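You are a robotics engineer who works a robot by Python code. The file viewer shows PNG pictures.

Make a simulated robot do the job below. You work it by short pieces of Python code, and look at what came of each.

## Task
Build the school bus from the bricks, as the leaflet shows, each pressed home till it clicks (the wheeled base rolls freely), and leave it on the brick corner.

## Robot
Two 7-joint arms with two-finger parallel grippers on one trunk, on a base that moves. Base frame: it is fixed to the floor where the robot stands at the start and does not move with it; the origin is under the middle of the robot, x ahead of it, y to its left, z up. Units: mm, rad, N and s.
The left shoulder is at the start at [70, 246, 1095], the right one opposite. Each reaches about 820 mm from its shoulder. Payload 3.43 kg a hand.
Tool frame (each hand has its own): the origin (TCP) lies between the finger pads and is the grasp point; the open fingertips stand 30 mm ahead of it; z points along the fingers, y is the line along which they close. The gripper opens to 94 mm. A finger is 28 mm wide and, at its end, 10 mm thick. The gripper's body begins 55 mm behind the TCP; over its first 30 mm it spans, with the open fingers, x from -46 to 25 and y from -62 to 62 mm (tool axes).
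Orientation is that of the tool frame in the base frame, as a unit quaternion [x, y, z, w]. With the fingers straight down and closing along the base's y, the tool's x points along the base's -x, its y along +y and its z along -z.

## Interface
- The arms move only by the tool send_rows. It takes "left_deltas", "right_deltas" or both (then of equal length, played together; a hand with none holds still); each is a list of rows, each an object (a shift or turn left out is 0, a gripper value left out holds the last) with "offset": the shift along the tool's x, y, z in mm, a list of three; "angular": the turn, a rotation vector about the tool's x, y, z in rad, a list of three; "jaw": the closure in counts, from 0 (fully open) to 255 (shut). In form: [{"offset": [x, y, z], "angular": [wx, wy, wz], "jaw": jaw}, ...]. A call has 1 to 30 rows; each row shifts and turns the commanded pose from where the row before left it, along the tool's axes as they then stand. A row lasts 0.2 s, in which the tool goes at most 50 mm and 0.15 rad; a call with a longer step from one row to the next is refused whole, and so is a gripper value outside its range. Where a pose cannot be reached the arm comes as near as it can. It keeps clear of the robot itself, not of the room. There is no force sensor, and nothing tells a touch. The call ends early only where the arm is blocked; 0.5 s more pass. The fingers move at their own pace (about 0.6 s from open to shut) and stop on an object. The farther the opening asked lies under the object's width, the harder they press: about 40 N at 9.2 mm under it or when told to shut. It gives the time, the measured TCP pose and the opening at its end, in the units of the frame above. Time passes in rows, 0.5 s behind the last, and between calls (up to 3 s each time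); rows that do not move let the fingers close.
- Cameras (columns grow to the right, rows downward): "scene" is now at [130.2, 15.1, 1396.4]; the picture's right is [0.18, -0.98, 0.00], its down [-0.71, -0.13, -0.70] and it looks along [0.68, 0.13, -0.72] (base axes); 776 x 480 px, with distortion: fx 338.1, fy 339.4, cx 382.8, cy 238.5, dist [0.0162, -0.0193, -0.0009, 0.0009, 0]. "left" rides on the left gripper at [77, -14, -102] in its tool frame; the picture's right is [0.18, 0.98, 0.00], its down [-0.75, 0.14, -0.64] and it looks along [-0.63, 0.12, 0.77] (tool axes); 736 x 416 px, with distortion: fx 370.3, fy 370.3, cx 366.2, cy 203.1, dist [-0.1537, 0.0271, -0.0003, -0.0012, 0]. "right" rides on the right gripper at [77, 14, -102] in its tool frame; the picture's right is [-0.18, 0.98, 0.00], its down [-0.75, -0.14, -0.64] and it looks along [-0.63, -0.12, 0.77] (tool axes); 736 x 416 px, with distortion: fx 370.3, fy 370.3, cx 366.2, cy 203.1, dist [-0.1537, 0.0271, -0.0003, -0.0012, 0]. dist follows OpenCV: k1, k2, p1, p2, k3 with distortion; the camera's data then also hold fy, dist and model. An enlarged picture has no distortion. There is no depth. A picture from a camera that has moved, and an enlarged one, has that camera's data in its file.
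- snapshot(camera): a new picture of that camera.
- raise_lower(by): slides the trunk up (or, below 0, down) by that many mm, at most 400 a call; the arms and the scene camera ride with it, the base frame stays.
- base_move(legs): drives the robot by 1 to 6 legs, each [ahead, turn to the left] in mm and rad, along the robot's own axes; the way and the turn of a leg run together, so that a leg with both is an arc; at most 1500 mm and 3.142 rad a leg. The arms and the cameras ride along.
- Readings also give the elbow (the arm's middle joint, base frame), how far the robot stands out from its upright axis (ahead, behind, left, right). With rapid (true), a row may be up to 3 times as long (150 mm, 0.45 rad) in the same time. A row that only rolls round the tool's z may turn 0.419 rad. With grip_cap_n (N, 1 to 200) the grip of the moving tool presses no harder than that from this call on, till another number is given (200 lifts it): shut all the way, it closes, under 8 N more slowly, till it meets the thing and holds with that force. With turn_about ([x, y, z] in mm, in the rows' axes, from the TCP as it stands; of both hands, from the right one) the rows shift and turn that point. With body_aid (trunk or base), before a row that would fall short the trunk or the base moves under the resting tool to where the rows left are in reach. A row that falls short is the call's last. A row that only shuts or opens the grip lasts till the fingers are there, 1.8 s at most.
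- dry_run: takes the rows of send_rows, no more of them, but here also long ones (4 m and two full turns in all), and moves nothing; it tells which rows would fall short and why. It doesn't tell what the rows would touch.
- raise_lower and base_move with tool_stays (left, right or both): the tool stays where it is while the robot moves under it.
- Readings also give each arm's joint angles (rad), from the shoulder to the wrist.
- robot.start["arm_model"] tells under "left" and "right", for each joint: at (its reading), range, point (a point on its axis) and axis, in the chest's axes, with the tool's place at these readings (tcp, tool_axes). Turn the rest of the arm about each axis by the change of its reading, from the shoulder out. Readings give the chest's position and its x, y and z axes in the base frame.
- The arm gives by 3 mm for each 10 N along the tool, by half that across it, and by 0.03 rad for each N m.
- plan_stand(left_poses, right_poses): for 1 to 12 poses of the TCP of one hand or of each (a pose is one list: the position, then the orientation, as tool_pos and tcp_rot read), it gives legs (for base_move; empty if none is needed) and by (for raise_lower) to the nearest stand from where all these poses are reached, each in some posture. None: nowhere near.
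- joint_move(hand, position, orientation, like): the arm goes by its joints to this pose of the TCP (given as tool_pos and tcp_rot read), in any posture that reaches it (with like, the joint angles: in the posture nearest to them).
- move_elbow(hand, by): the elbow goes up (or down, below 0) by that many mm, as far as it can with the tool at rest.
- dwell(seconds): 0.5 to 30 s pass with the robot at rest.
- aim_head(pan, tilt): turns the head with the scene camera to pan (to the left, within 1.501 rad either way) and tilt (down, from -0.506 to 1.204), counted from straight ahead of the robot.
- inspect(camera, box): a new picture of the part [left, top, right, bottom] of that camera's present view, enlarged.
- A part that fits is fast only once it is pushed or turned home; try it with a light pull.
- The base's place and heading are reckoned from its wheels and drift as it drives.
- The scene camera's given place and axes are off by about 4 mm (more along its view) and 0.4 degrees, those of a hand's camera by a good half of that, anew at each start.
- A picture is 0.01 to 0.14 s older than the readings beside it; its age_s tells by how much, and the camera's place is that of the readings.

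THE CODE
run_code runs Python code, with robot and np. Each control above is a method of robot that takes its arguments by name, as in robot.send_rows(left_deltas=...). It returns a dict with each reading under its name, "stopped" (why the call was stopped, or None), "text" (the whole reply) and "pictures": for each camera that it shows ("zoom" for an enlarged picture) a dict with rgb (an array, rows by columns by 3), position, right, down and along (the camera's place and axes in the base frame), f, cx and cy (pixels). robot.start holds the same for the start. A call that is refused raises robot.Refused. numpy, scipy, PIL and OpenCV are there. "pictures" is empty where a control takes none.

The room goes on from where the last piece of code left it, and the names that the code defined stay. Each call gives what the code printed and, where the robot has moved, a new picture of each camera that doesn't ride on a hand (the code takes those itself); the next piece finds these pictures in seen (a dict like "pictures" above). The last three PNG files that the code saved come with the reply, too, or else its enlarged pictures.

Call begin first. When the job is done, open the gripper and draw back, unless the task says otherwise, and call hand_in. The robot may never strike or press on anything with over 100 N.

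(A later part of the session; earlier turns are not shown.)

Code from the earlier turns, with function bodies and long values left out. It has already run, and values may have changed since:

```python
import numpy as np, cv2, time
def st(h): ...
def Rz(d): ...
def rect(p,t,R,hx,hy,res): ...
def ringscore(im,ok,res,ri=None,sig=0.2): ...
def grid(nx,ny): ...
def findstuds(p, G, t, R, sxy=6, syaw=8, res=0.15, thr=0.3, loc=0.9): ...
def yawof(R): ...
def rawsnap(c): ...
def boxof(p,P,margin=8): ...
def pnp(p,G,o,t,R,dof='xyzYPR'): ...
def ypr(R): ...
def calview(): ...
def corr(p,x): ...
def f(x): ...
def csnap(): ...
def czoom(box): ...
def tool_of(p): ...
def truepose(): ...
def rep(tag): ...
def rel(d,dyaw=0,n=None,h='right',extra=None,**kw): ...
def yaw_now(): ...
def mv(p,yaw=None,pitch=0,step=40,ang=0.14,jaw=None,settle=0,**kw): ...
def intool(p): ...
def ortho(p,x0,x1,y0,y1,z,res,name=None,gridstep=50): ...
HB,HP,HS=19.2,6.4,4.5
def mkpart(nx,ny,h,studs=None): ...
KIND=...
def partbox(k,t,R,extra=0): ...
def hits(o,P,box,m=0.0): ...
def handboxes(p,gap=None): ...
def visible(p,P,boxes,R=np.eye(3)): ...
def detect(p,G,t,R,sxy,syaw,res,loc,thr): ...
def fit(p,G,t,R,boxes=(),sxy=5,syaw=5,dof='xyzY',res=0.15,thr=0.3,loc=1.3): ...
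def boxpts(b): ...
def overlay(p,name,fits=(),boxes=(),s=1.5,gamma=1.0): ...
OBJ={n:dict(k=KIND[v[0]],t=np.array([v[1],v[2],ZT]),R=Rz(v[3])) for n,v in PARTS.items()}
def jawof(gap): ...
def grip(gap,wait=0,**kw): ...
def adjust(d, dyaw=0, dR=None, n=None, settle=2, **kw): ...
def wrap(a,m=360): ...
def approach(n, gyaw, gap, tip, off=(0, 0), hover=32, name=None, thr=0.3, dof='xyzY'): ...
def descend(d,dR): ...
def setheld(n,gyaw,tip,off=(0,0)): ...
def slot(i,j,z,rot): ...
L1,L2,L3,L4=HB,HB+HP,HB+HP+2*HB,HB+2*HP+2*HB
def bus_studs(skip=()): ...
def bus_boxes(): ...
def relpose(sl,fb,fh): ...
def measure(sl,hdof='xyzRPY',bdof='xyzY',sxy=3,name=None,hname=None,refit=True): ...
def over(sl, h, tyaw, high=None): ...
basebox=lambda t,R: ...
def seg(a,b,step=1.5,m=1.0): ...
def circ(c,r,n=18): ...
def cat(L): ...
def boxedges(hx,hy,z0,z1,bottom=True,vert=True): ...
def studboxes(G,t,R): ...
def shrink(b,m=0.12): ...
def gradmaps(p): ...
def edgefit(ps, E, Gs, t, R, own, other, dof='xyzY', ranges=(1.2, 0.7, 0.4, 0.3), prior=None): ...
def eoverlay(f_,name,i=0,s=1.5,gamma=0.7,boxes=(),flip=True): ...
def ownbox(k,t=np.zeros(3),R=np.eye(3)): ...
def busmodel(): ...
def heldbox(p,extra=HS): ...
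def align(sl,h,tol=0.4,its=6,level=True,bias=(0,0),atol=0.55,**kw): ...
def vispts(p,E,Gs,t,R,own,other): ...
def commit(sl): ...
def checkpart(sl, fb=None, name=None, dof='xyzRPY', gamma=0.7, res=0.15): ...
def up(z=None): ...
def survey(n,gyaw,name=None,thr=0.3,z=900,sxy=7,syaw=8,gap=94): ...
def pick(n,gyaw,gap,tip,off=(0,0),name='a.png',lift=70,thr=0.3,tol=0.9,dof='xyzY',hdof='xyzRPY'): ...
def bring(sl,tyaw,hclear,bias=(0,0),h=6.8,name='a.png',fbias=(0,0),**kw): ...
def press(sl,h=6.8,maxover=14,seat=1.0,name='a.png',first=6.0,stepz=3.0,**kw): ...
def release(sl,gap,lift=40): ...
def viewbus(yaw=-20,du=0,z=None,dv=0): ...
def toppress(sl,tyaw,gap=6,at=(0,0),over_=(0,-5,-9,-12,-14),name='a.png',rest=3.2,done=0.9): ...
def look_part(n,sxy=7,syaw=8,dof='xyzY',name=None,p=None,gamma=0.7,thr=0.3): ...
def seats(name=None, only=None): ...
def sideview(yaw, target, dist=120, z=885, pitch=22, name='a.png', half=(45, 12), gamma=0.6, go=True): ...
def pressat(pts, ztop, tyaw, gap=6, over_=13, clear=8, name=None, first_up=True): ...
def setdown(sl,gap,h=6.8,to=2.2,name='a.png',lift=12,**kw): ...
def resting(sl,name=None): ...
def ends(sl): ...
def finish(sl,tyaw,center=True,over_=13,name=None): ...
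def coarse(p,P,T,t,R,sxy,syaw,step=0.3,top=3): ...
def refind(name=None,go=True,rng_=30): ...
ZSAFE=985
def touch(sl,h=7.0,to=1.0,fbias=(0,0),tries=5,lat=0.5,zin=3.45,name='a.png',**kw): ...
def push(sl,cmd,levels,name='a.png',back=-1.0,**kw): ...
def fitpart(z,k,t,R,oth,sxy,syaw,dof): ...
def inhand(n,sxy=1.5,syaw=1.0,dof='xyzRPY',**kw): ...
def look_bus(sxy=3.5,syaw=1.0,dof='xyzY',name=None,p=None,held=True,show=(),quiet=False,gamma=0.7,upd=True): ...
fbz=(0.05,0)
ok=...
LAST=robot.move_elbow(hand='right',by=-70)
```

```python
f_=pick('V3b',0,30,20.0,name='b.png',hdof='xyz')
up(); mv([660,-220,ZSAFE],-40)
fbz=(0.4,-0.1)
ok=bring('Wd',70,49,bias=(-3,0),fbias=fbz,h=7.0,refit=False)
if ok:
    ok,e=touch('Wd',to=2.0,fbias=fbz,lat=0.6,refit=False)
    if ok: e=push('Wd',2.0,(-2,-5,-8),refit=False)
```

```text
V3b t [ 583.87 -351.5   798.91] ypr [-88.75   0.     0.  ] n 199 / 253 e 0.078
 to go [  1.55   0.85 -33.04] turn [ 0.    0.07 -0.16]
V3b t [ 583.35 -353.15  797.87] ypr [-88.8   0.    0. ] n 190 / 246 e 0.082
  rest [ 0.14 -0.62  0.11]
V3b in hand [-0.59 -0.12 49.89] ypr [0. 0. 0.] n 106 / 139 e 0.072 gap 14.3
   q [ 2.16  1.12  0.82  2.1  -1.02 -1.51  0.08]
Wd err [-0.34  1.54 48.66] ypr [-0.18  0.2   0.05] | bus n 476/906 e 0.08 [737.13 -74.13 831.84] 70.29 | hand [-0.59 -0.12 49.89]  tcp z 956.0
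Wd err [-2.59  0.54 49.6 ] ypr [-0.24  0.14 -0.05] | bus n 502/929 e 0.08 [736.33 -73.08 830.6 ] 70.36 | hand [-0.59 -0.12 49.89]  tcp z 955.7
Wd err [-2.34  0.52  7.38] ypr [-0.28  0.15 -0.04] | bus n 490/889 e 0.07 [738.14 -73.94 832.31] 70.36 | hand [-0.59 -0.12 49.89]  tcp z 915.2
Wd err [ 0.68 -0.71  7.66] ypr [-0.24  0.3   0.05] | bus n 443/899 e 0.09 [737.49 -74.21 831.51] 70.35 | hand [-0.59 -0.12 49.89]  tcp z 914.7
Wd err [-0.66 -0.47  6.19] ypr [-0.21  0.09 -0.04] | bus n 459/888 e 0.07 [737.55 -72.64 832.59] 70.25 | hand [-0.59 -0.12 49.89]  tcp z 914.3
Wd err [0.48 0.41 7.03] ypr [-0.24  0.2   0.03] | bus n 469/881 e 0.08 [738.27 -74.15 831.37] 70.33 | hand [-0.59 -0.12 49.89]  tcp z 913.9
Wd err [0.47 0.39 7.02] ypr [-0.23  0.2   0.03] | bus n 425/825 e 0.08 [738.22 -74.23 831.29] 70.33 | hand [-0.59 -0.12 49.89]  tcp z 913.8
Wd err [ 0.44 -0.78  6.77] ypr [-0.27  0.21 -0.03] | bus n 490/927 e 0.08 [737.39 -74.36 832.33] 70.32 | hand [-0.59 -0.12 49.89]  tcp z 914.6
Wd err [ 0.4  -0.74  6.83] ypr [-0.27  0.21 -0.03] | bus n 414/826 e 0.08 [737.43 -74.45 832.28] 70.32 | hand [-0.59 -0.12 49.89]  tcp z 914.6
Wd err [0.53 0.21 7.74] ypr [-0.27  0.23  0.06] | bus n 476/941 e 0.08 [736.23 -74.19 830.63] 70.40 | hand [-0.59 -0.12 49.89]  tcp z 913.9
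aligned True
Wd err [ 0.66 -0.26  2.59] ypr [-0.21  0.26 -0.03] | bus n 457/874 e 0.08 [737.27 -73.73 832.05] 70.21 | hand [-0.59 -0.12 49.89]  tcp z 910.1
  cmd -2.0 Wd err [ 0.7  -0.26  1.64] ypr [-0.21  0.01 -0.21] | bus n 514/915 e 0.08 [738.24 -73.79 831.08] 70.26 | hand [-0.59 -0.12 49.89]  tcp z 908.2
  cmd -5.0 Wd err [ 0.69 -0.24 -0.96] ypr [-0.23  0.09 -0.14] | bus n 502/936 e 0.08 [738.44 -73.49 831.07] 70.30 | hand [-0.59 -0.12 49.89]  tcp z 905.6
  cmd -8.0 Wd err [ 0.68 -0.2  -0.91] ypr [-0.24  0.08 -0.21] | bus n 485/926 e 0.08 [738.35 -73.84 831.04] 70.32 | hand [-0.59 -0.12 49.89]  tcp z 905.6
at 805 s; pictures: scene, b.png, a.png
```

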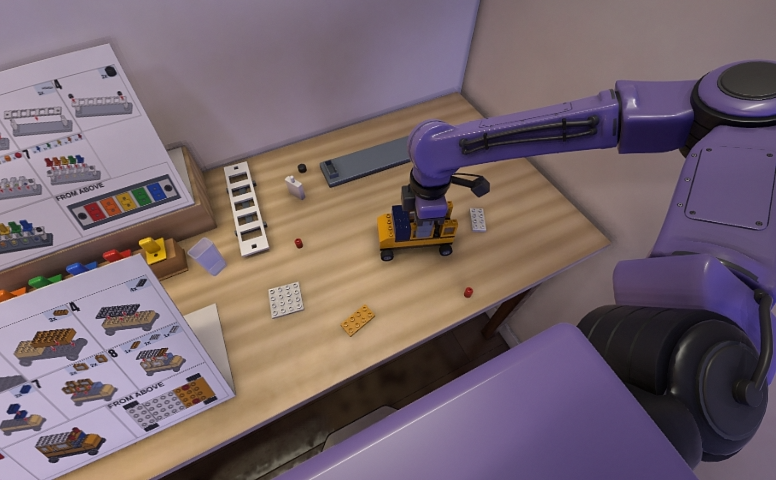

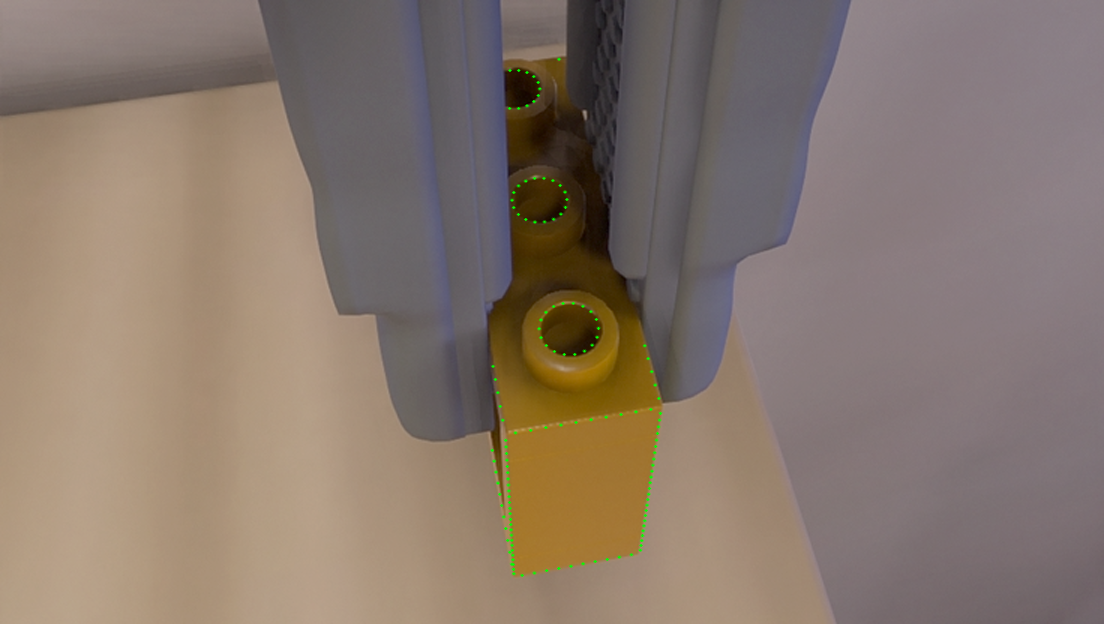

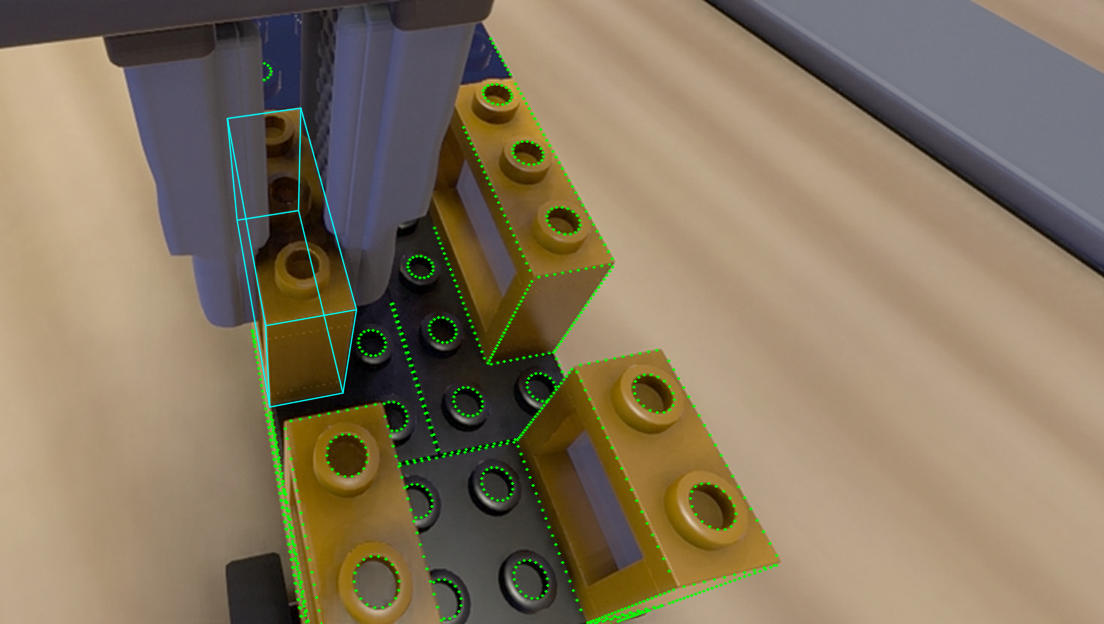

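```python
release('Wd',26,lift=45)
pressat([(-8,24),(-8,-24)],L3+HS,70,gap=0,over_=9,first_up=False)
z=sideview(160,(-16,-32,45),dist=85,z=935,pitch=20,half=(72,26),name='a.png',gamma=0.55)
z=sideview(-20,(-16,32,45),dist=60,z=935,pitch=14,half=(72,26),name='b.png',gamma=0.55); st('right')
```

```text
press (-8, 24) from [1.44 0.7  7.83] -> tip err [1.7  0.34 0.1 ] n 609 1175 
press (-8, -24) from [1.55 0.99 7.99] -> tip err [ 1.59 -0.53  0.32] n 545 1074 
right pos [643.79 -56.7  935.  ] yaw,pitch,roll [-19.9  -13.66   0.49] gap 93.9 q [ 2.11  1.31  0.77  2.48 -1.51 -1.52  2.  ] chest z 1182.2
at 827 s; pictures: scene, a.png, b.png
```

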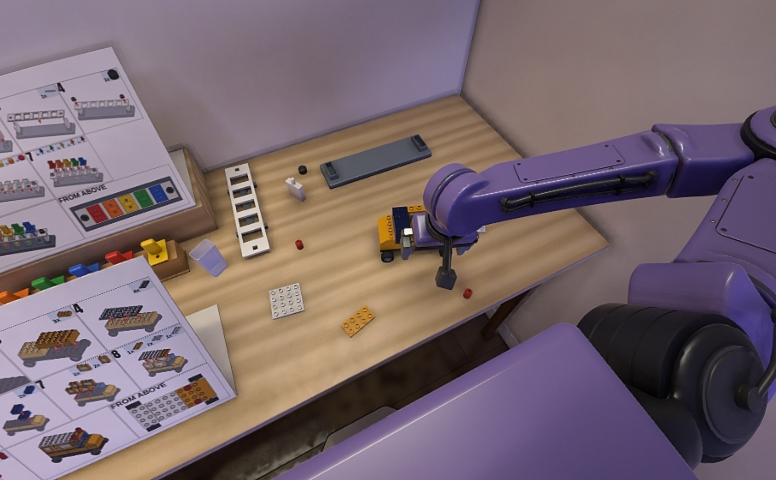

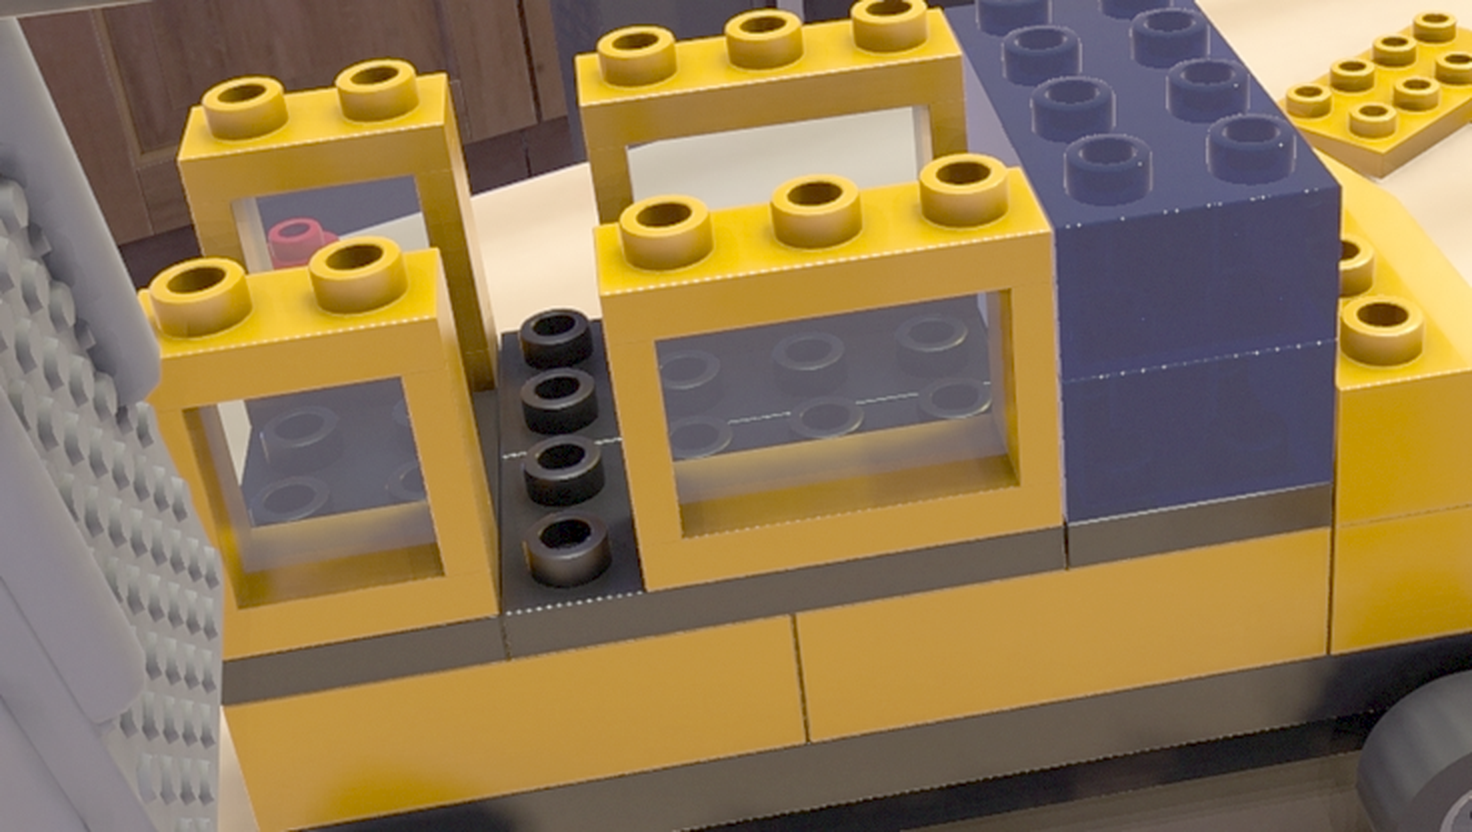

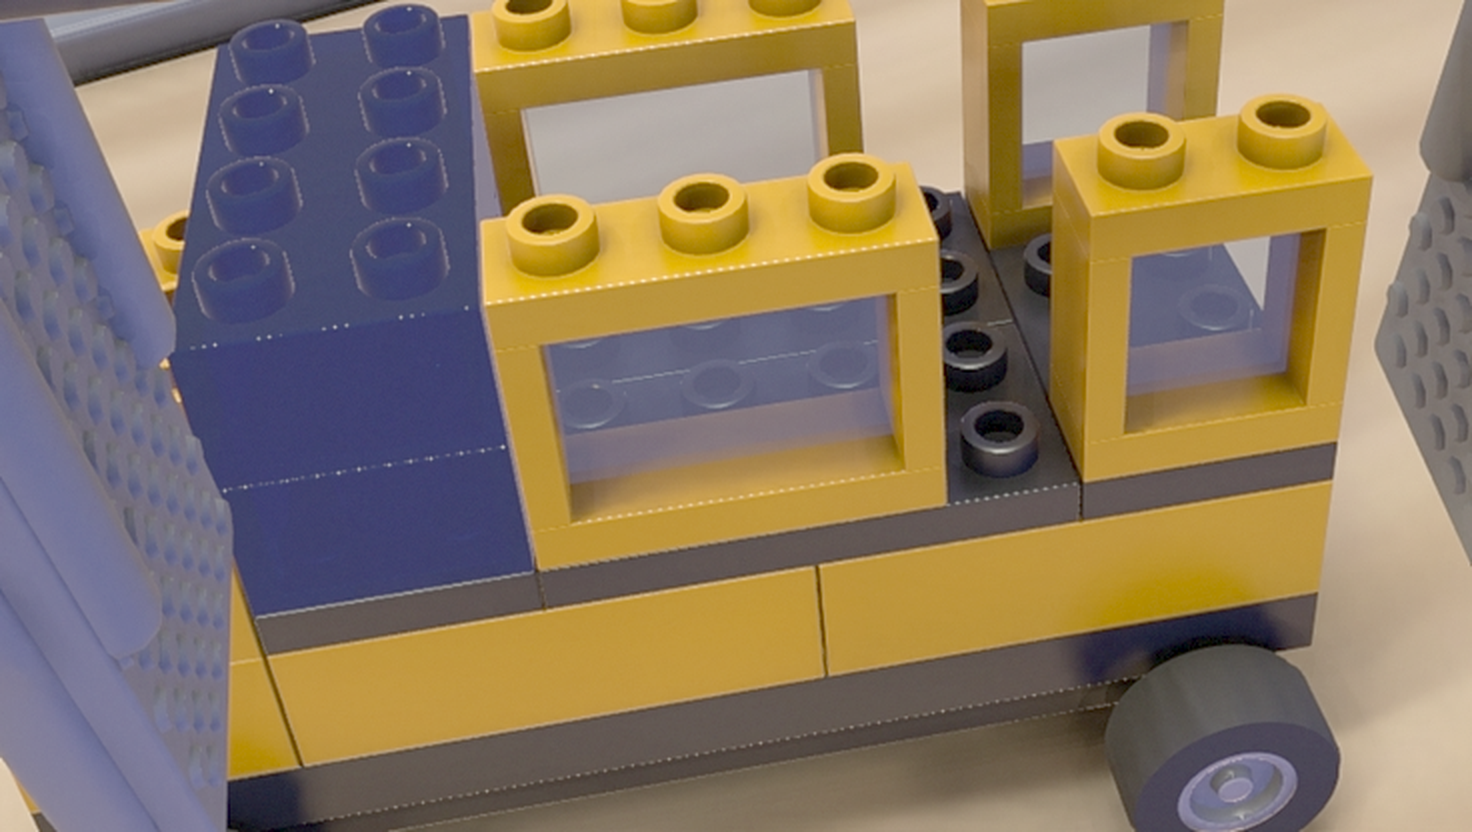

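```python
survey('YP',90,z=900,name='c.png',gap=84)
f_=pick('YP',90,78,2.0,name='b.png',hdof='xyzY')
fbz=(0.3,-0.1)
ok=bring('T3',70,14,fbias=fbz,h=7.0,hdof='xyzY')
if ok:
    ok,e=touch('T3',to=1.0,fbias=fbz,lat=0.6,hdof='xyzY')
    if ok: e=push('T3',1.0,(-5,-10),hdof='xyzY')
```

```text
YP t [620.92 114.6  798.31] ypr [-74.37   0.     0.  ] n 300 / 317 e 0.064
   q [ 1.88  0.58  1.01  2.24 -1.24 -1.31  1.7 ] out [465.0, 272.0, 564.0, 459.0]
YP t [621.28 114.8  798.9 ] ypr [-74.23   0.     0.  ] n 292 / 316 e 0.066
 to go [  1.31  -2.13 -18.79] turn [-0.23 -0.45 -0.1 ]
YP t [620.81 113.61 798.22] ypr [-74.33   0.     0.  ] n 270 / 316 e 0.074
  rest [-1.18  0.44 -3.27]
YP t [620.92 113.81 798.69] ypr [-74.34   0.     0.  ] n 221 / 292 e 0.066
  rest [-0.57  1.22  0.75]
YP t [620.44 114.13 799.36] ypr [-74.25   0.     0.  ] n 229 / 292 e 0.065
  rest [ 0.54 -0.38 -0.57]
YP in hand [-0.46 -0.11 32.76] ypr [-89.73   0.    -0.  ] n 216 / 252 e 0.084 gap 63.0
   q [ 1.8   1.02  1.16  1.95 -1.07 -1.59  0.15]
T3 err [ 1.65  0.88 12.98] ypr [-0.19  0.02 -0.44] | bus n 414/529 e 0.08 [735.83 -75.1  831.76] 70.30 | hand [-0.5  -0.11 32.73] n 233 e 0.07 tcp z 941.5
T3 err [ 0.63  0.18 13.71] ypr [-0.2  -0.02 -0.43] | bus n 416/576 e 0.07 [737.11 -75.18 832.18] 70.26 | hand [-0.5  -0.11 32.73]  tcp z 942.6
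T3 err [ 1.06 -0.11  7.37] ypr [-0.26  0.16 -0.37] | bus n 387/552 e 0.07 [736.58 -76.33 831.26] 70.24 | hand [-0.5  -0.11 32.73]  tcp z 935.4
T3 err [ 1.1  -0.04  7.3 ] ypr [-0.19  0.16 -0.38] | bus n 402/555 e 0.08 [736.62 -76.29 831.22] 70.17 | hand [-0.5  -0.11 32.73]  tcp z 935.3
T3 err [ 0.09 -0.07  7.2 ] ypr [-0.18  0.09 -0.36] | bus n 430/557 e 0.08 [736.6  -75.84 831.82] 70.34 | hand [-0.5  -0.11 32.73]  tcp z 935.7
aligned True
T3 err [ 0.54 -0.07  2.58] ypr [-0.08  0.01 -0.29] | bus n 408/537 e 0.07 [736.64 -75.21 832.73] 70.15 | hand [-0.5  -0.12 32.72] n 237 e 0.07 tcp z 932.0
  cmd -5.0 T3 err [ 0.59 -0.08  1.98] ypr [-0.06 -0.07 -0.47] | bus n 418/588 e 0.07 [735.58 -75.44 831.48] 70.19 | hand [-0.5  -0.12 32.73] n 231 e 0.07 tcp z 930.2
  cmd -10.0 T3 err [ 0.45 -0.02 -0.49] ypr [-0.11 -0.19 -0.87] | bus n 390/480 e 0.09 [737.57 -74.65 832.88] 70.20 | hand [-0.39 -0.11 32.59] n 204 e 0.07 tcp z 929.0
at 849 s; pictures: scene, c.png, b.png, a.png
```

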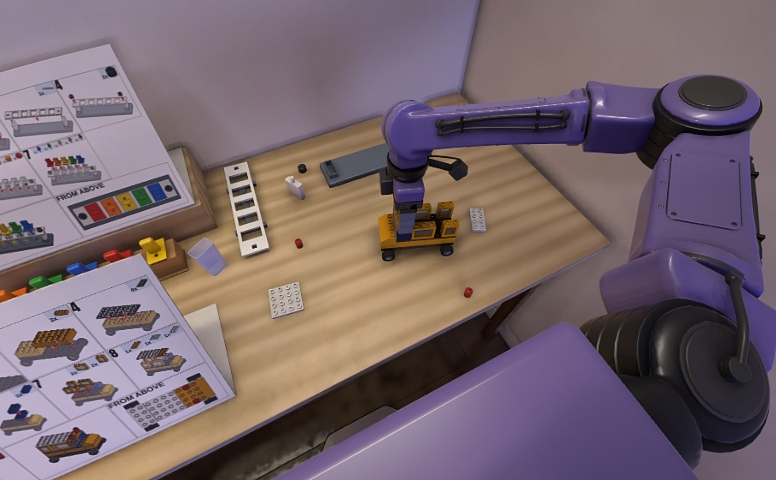

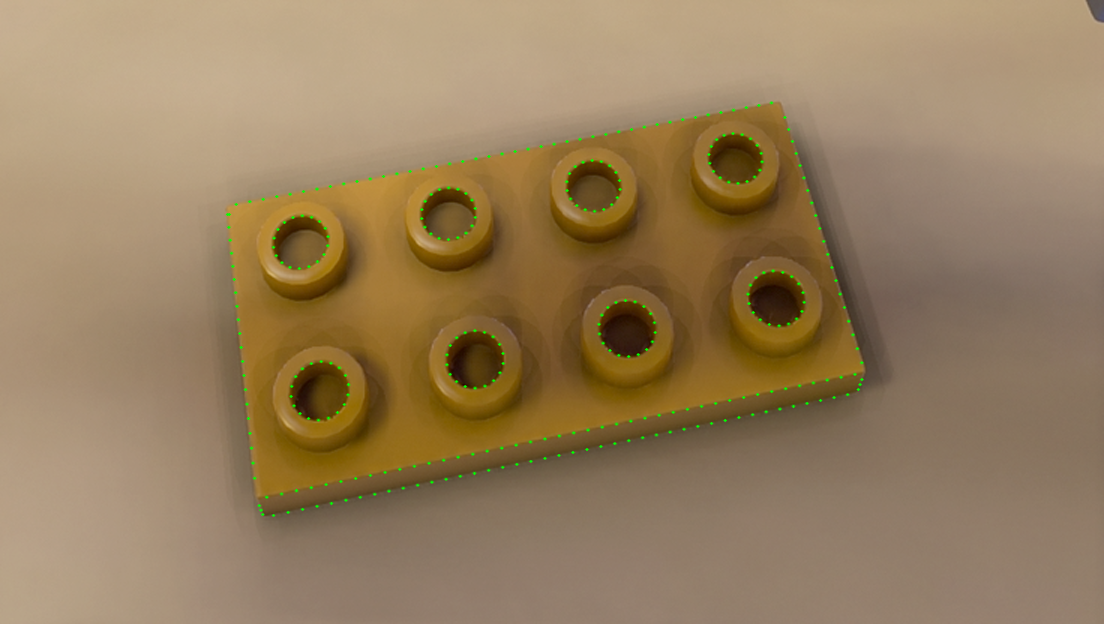

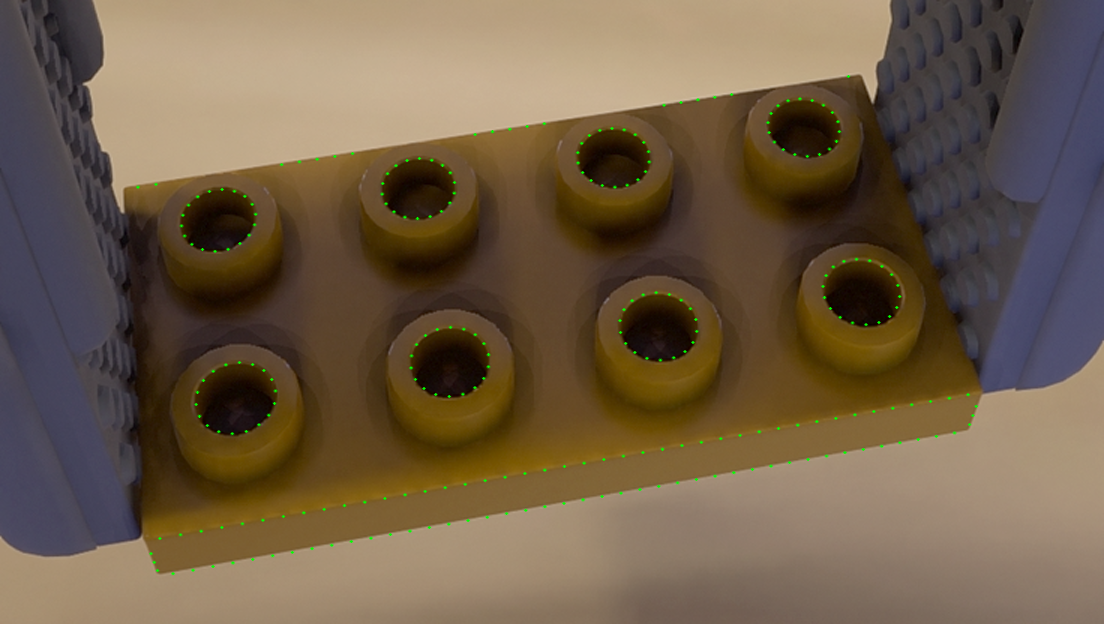

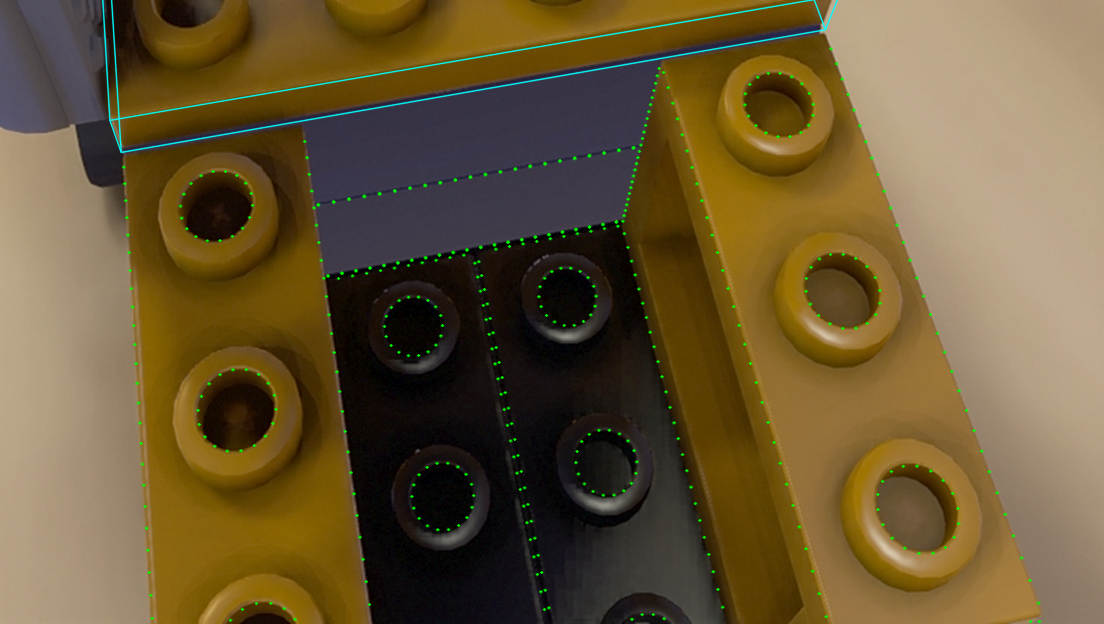

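```python
release('T3',76,lift=25)
finish('T3',70,center=False)
survey('W44',0,z=905,name='c.png',gap=90)
f_=pick('W44',0,80,2.0,off=(6,0),name='b.png',hdof='xyzRPY')
```

```text
press (np.float64(32.0), np.float64(-16.0)) from [ 0.3  -0.26  6.52] -> tip err [ 0.33 -0.21 -0.3 ] n 476 803 
press (np.float64(32.0), np.float64(16.0)) from [1.4  0.34 7.62] -> tip err [ 2.69  0.31 -0.25] n 461 774 
W44 t [724.42 229.69 799.11] ypr [-8.81  0.    0.  ] n 475 / 504 e 0.085
   q [ 1.89  0.1   1.    1.62 -0.9  -1.23  1.81] out [499.0, 272.0, 563.0, 317.0]
W44 t [723.41 229.64 799.1 ] ypr [-8.82  0.    0.  ] n 423 / 480 e 0.090
 to go [  0.64   0.99 -18.06] turn [-0.37  0.04 -0.35]
W44 t [724.68 229.39 800.06] ypr [-8.84  0.    0.  ] n 421 / 480 e 0.091
  rest [-1.31  0.11 -2.6 ]
W44 t [723.62 229.9  799.95] ypr [-8.81  0.    0.  ] n 396 / 480 e 0.087
  rest [ 0.22  0.35 -0.26]
W44 in hand [ 5.55 -0.11 32.26] ypr [ 0.13 -0.23  0.14] n 378 / 433 e 0.070 gap 62.7
at 871 s; pictures: scene, c.png, b.png
```

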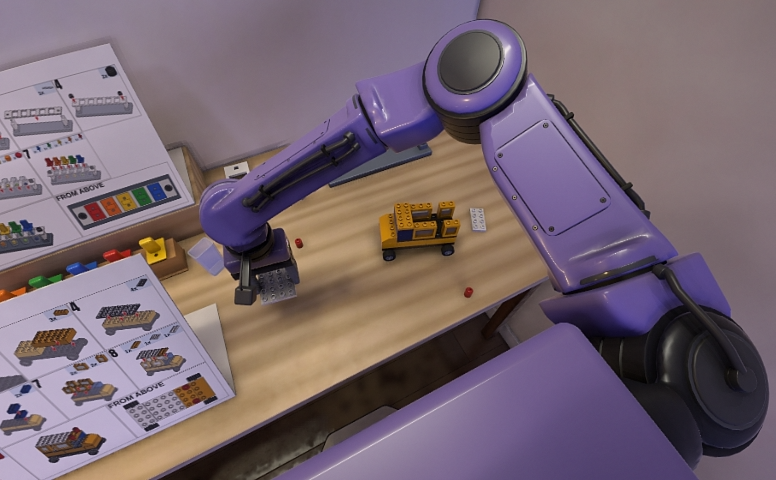

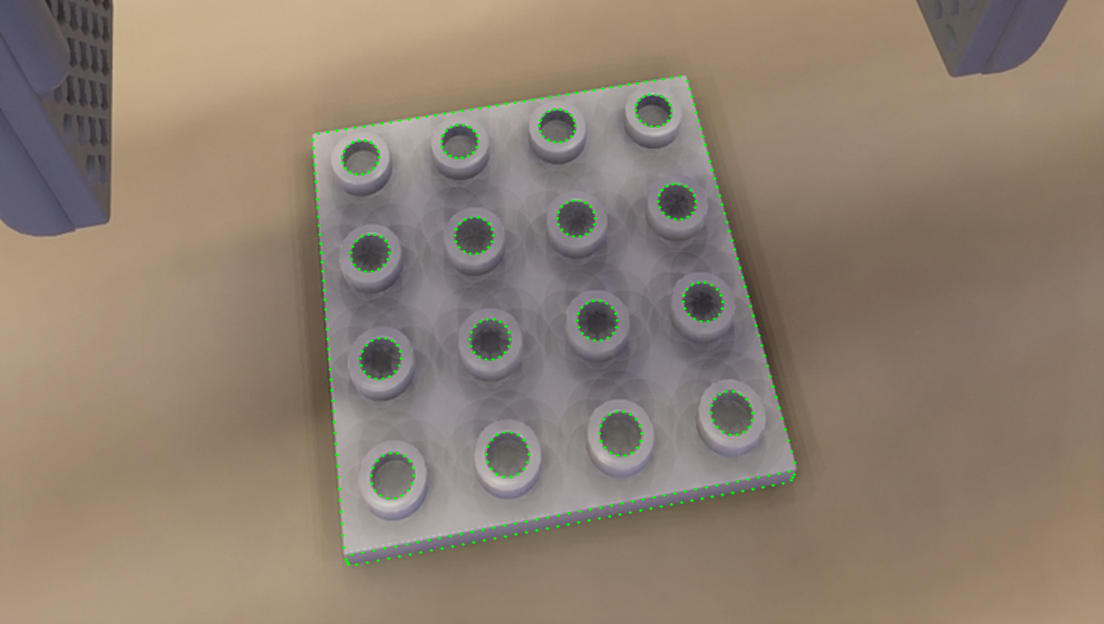

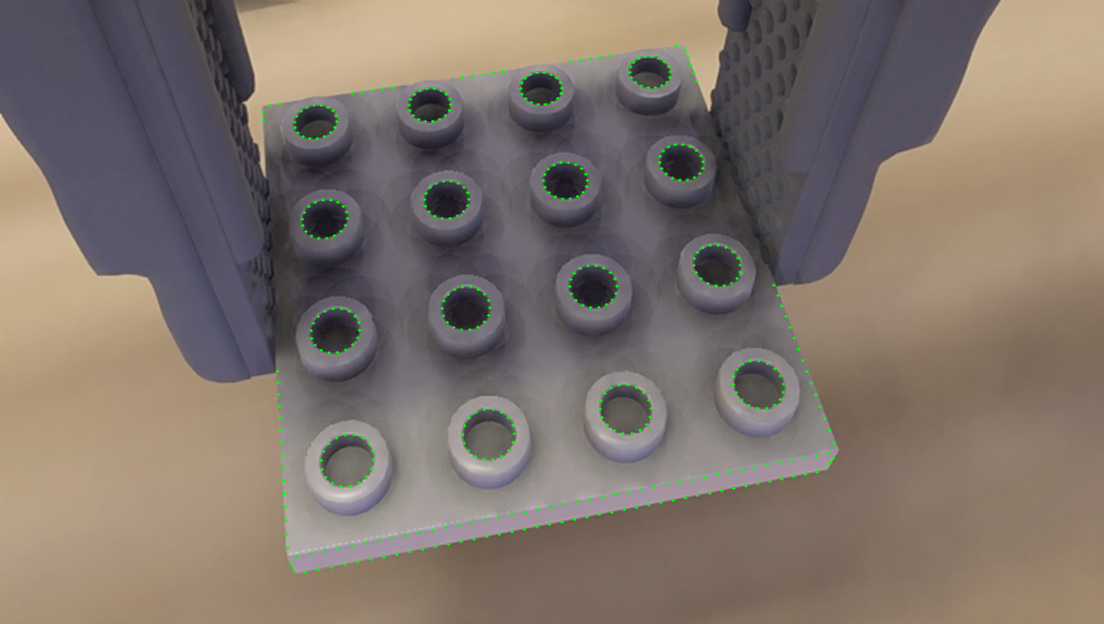

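```python
fbz=(0.2,-0.05)
ok=bring('T2',70,16,bias=(-2.2,0),fbias=fbz,h=7.2,hdof='xyzY')
if ok:
    ok,e=touch('T2',h=7.2,to=1.0,fbias=fbz,lat=0.6,hdof='xyzY')
    if ok: e=push('T2',1.0,(-4,-9),hdof='xyzY')
```

```text
q [ 1.9   1.17  1.07  2.01 -1.07 -1.59  0.07]
T2 err [ 0.55  2.02 15.88] ypr [-0.11 -0.53 -0.13] | bus n 279/419 e 0.08 [736.57 -77.06 831.44] 70.02 | hand [ 5.55 -0.1  32.19] n 387 e 0.06 tcp z 943.5
T2 err [-1.5  -1.07 16.48] ypr [-0.06 -0.43 -0.07] | bus n 269/452 e 0.08 [734.84 -80.01 831.2 ] 70.03 | hand [ 5.55 -0.1  32.19]  tcp z 943.9
T2 err [-2.41 -0.35 16.34] ypr [-0.12 -0.46 -0.08] | bus n 285/459 e 0.08 [734.52 -79.64 832.28] 70.08 | hand [ 5.55 -0.1  32.19]  tcp z 944.8
T2 err [-1.32 -0.67  8.17] ypr [-0.09 -0.55 -0.1 ] | bus n 298/451 e 0.07 [735.98 -78.72 832.07] 70.03 | hand [ 5.55 -0.1  32.19]  tcp z 936.5
T2 err [-0.2  -0.87  7.96] ypr [-0.08 -0.53 -0.05] | bus n 305/466 e 0.08 [734.5  -77.88 831.63] 70.03 | hand [ 5.55 -0.1  32.19]  tcp z 935.8
T2 err [0.03 0.57 6.89] ypr [-0.14 -0.41 -0.16] | bus n 297/499 e 0.08 [735.95 -78.38 831.89] 70.18 | hand [ 5.55 -0.1  32.19]  tcp z 935.0
T2 err [ 1.09 -0.48  6.79] ypr [-0.1  -0.47 -0.11] | bus n 310/488 e 0.08 [736.76 -79.31 831.95] 69.97 | hand [ 5.55 -0.1  32.19]  tcp z 934.9
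T2 err [-0.24 -0.21  7.61] ypr [-0.07 -0.5  -0.  ] | bus n 315/496 e 0.08 [734.32 -78.29 831.14] 70.02 | hand [ 5.55 -0.1  32.19]  tcp z 935.0
T2 err [-0.14 -0.3   7.6 ] ypr [-0.06 -0.5  -0.01] | bus n 320/475 e 0.08 [734.25 -78.27 831.15] 70.01 | hand [ 5.55 -0.1  32.19]  tcp z 935.0
aligned True
T2 err [ 0.38 -0.19  3.18] ypr [ 0.01 -0.42 -0.21] | bus n 323/475 e 0.08 [735.41 -78.29 830.79] 70.04 | hand [ 5.54 -0.1  32.22] n 386 e 0.05 tcp z 930.2
  cmd -4.0 T2 err [ 0.33 -0.2   2.52] ypr [ 0.02 -0.64 -0.44] | bus n 333/522 e 0.08 [736.39 -77.73 831.38] 70.03 | hand [ 5.53 -0.1  32.23] n 386 e 0.06 tcp z 930.2
  cmd -9.0 T2 err [ 0.39 -0.16  0.12] ypr [ 0.03 -0.46 -0.3 ] | bus n 284/438 e 0.08 [735.2  -76.46 831.28] 70.03 | hand [ 5.51 -0.1  32.27] n 368 e 0.06 tcp z 927.7
at 886 s; pictures: scene, a.png
```

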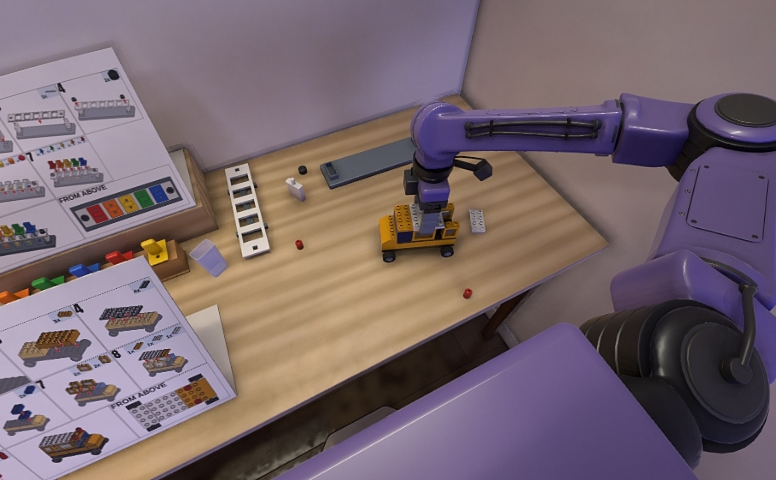

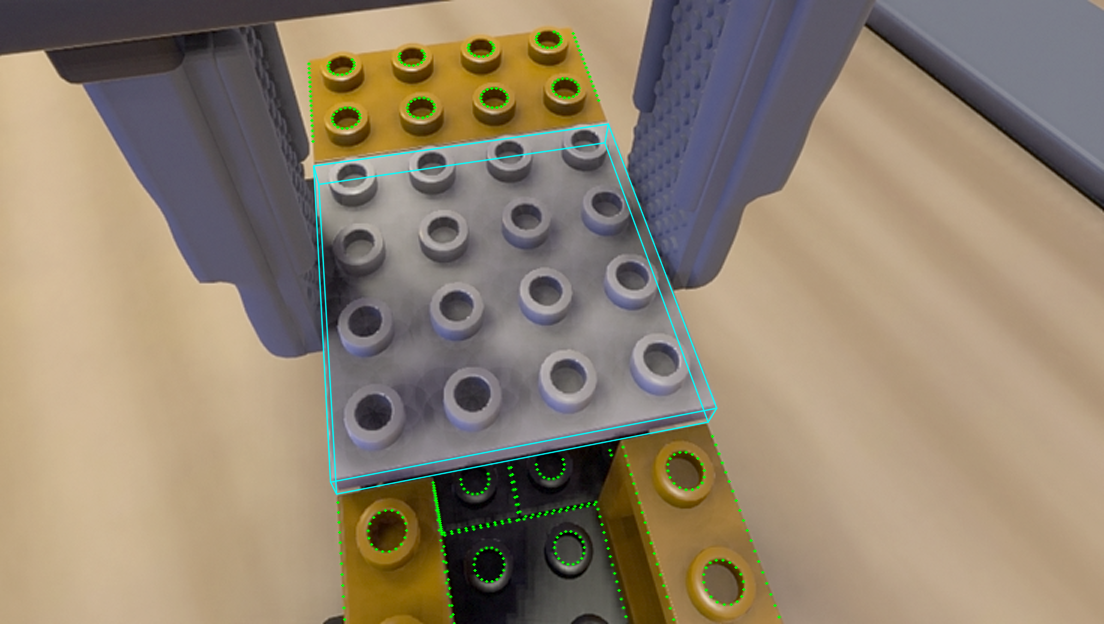

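```python
release('T2',76,lift=25)
pressat([(-8,-18),(-8,18)],L4+HS,70,over_=12,first_up=False)
ZSAFE=1000
survey('W24',90,z=910,name='c.png',gap=84)
f_=pick('W24',90,78,2.0,name='b.png',hdof='xyzRPY')
```

```text
press (-8, -18) from [-0.17 -0.38  8.46] -> tip err [-0.26 -0.57  0.5 ] n 476 699 
press (-8, 18) from [-0.3   0.68  9.03] -> tip err [-0.52  1.49  0.32] n 515 980 
W24 t [ 720.94 -238.98  800.1 ] ypr [-28.08   0.     0.  ] n 273 / 317 e 0.074
   q [ 1.93  1.46  0.98  1.85 -1.13 -1.59 -0.23] out [501.0, 272.0, 562.0, 595.0]
W24 t [ 722.05 -240.22  798.85] ypr [-28.07   0.     0.  ] n 261 / 317 e 0.068
 to go [  2.62  -3.72 -17.39] turn [ 0.35 -0.07 -0.32]
W24 t [ 721.33 -239.4   799.85] ypr [-28.11   0.     0.  ] n 244 / 292 e 0.076
  rest [-0.55  1.02 -1.32]
W24 t [ 722.27 -239.3   800.75] ypr [-28.04   0.     0.  ] n 244 / 292 e 0.075
  rest [-0.18 -0.48 -0.14]
W24 in hand [ 0.23 -0.17 32.59] ypr [-90.1   -0.06   0.6 ] n 241 / 251 e 0.058 gap 62.6
at 907 s; pictures: scene, c.png, b.png
```

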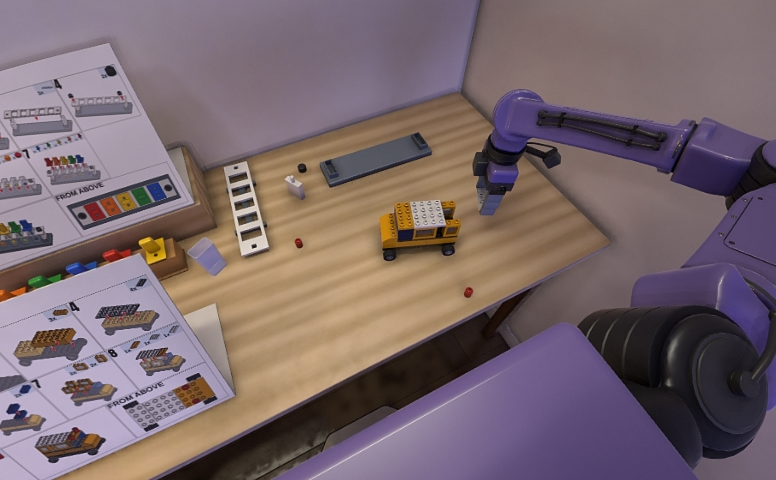

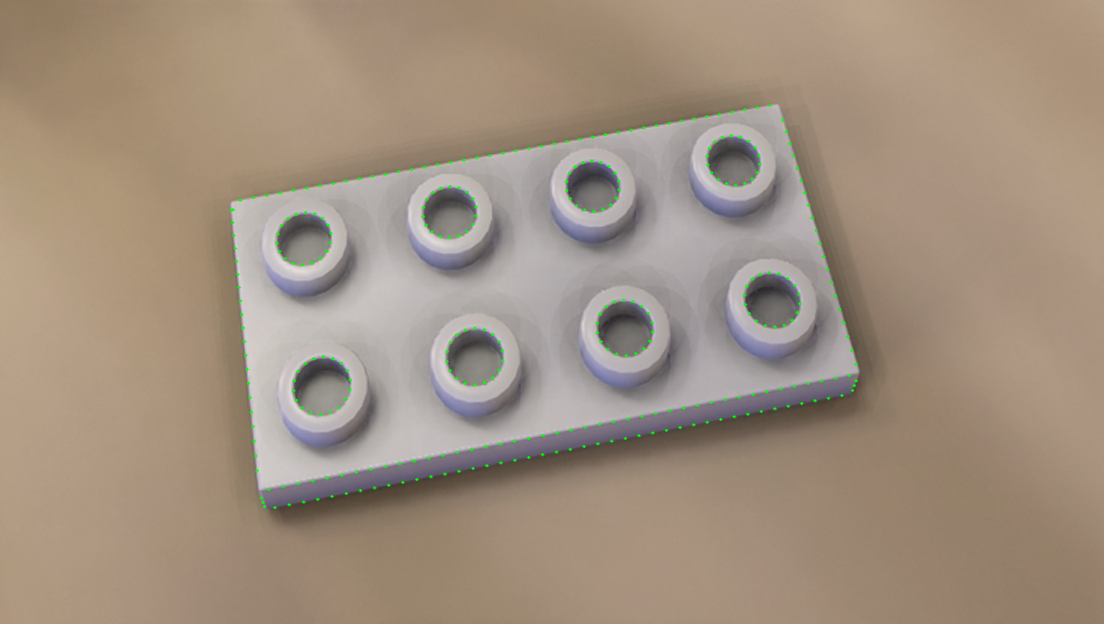

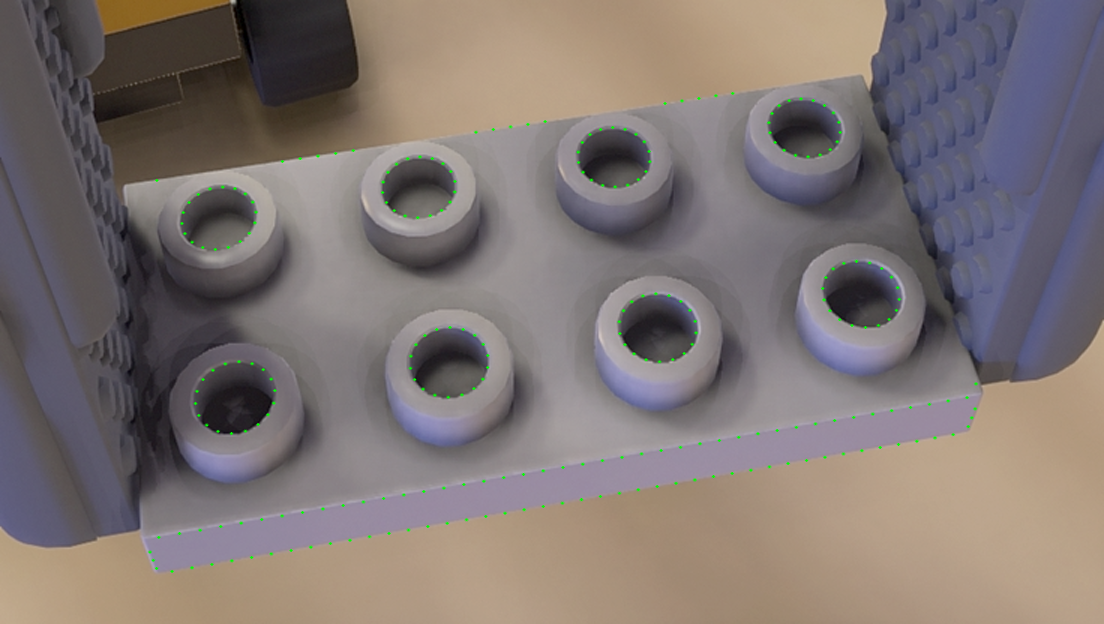

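```python
fbz=(0.1,0.0)
ok=bring('T1',70,16,bias=(-2.2,0),fbias=fbz,h=7.2,hdof='xyzY')
if ok:
    ok,e=touch('T1',h=7.2,to=1.5,fbias=fbz,lat=0.6,hdof='xyzY')
    if ok: e=push('T1',1.5,(-3,-7),hdof='xyzY')
```

```text
q [ 1.98  1.33  0.99  2.05 -1.08 -1.64 -0.05]
T1 err [ 0.73  2.02 15.11] ypr [ 0.31 -0.54 -0.32] | bus n 504/686 e 0.08 [735.28 -78.37 830.88] 70.00 | hand [ 0.33 -0.15 32.46] n 247 e 0.06 tcp z 942.4
T1 err [-2.52 -0.76 16.35] ypr [ 0.3 -0.6 -0.3] | bus n 477/640 e 0.08 [735.63 -80.24 830.71] 70.08 | hand [ 0.33 -0.15 32.46]  tcp z 943.5
T1 err [-2.38 -0.91  8.67] ypr [ 0.36 -0.63 -0.19] | bus n 499/631 e 0.07 [734.68 -79.45 830.41] 70.08 | hand [ 0.33 -0.15 32.46]  tcp z 935.5
T1 err [-0.29 -0.38  6.26] ypr [ 0.31 -0.49 -0.29] | bus n 500/650 e 0.08 [734.38 -79.62 831.67] 70.06 | hand [ 0.33 -0.15 32.46]  tcp z 934.4
aligned True
T1 err [0.39 0.05 2.75] ypr [ 0.21 -0.75 -0.16] | bus n 517/688 e 0.08 [735.78 -78.51 831.48] 70.09 | hand [ 0.33 -0.15 32.46] n 247 e 0.05 tcp z 930.7
  cmd -3.0 T1 err [ 0.46 -0.05  0.43] ypr [ 0.3  -0.7  -0.15] | bus n 455/570 e 0.08 [734.65 -78.32 831.22] 70.09 | hand [ 0.33 -0.15 32.47] n 210 e 0.06 tcp z 928.1
  cmd -7.0 T1 err [ 0.42  0.11 -0.37] ypr [ 0.22 -0.81 -0.23] | bus n 444/540 e 0.08 [735.57 -77.71 831.28] 70.08 | hand [ 0.32 -0.15 32.48] n 208 e 0.06 tcp z 927.4
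at 917 s; pictures: scene, a.png
```

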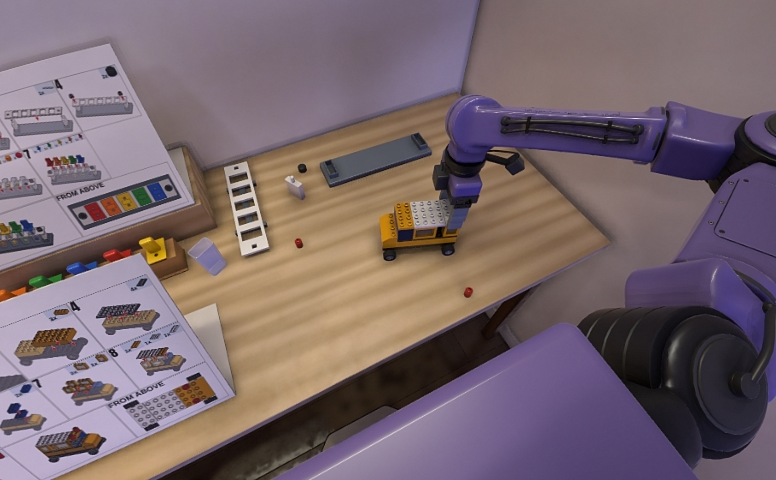

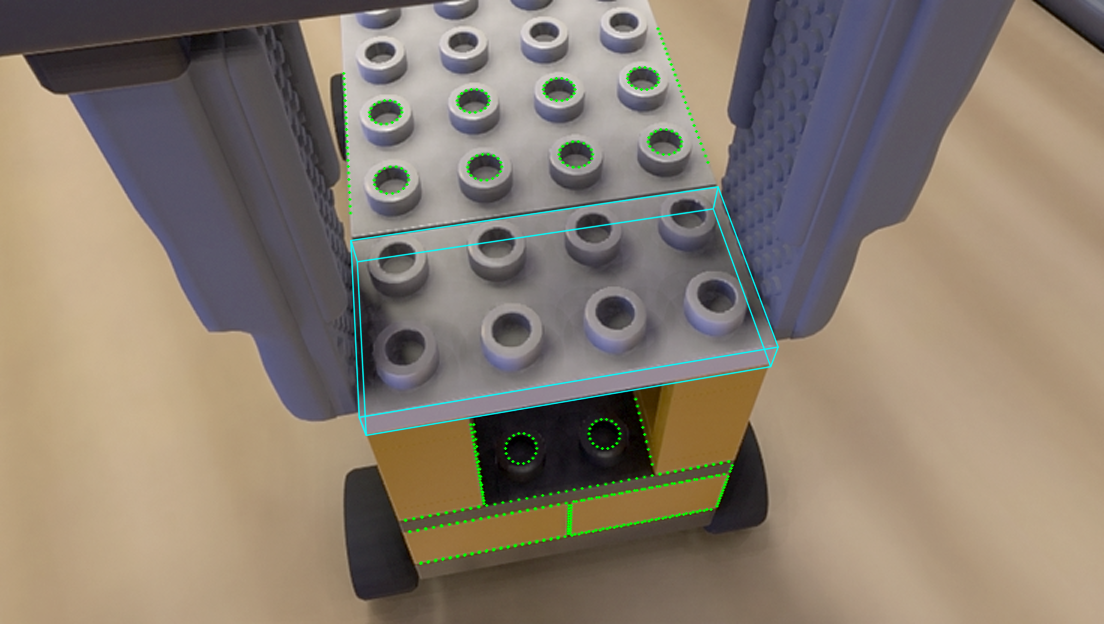

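```python
release('T1',76,lift=25)
pressat([(-62,-19),(-62,19)],L4+HS,70,over_=10,first_up=False)
ob=OBJ['R1']; up(); mv([836,163,ZSAFE],20,jaw=jawof(50)); mv([836,163,880],20,settle=2); st('right')
MINFRAC=0.4
f_=look_part('R1',sxy=7,dof='xy',name='a.png')
z=f_['z']; k=KIND['rnd']
for r_ in (7.4,7.5,7.6,7.7,7.8,7.9,8.0):
    E=cat([circ((0,0,HB-0.1),r_,40),circ((0,0,0.1),r_,40)]); own=[(np.array([0,0,HB/2]),Rz(a),np.array([r_-0.45,2.0,HB/2-0.2])) for a in (0,30,60,90,120,150)]
    g=edgefit([z],E,k['G'],f_['t'],f_['R'],own,handboxes(z),'xyz',ranges=(0.6,0.4,0.3,0.3)); print(r_,g['n'],g['nv'],round(g['e'],3),g['t'])
```

```text
wide search [(1.12, -6.4), (0.57, 9.8), (0.49, 26.0)]
press (-62, -19) from [0.11 0.35 8.06] -> tip err [-0.36 -0.12  0.29] n 543 729 
press (-62, 19) from [0.08 0.46 8.12] -> tip err [-0.45  0.48 -0.22] n 511 792 
right pos [837.41 160.28 881.1 ] yaw,pitch,roll [19.8   0.33 -0.25] gap 49.6 q [ 1.74  0.15  0.97  1.24 -0.83 -1.31  0.96] chest z 1178.6
R1 t [838.13 163.68 800.  ] ypr [0. 0. 0.] n 44 / 64 e 0.086
7.4 56 77 0.079 [835.4  163.25 805.42]
7.5 65 77 0.074 [836.12 163.36 803.95]
7.6 72 78 0.07 [836.94 163.51 802.31]
7.7 76 78 0.063 [837.77 163.65 800.62]
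7.8 76 78 0.057 [838.54 163.8  799.07]
7.9 79 80 0.069 [839.34 163.96 797.41]
8.0 74 80 0.078 [840.15 164.11 795.7 ]
at 934 s; pictures: scene, a.png
```

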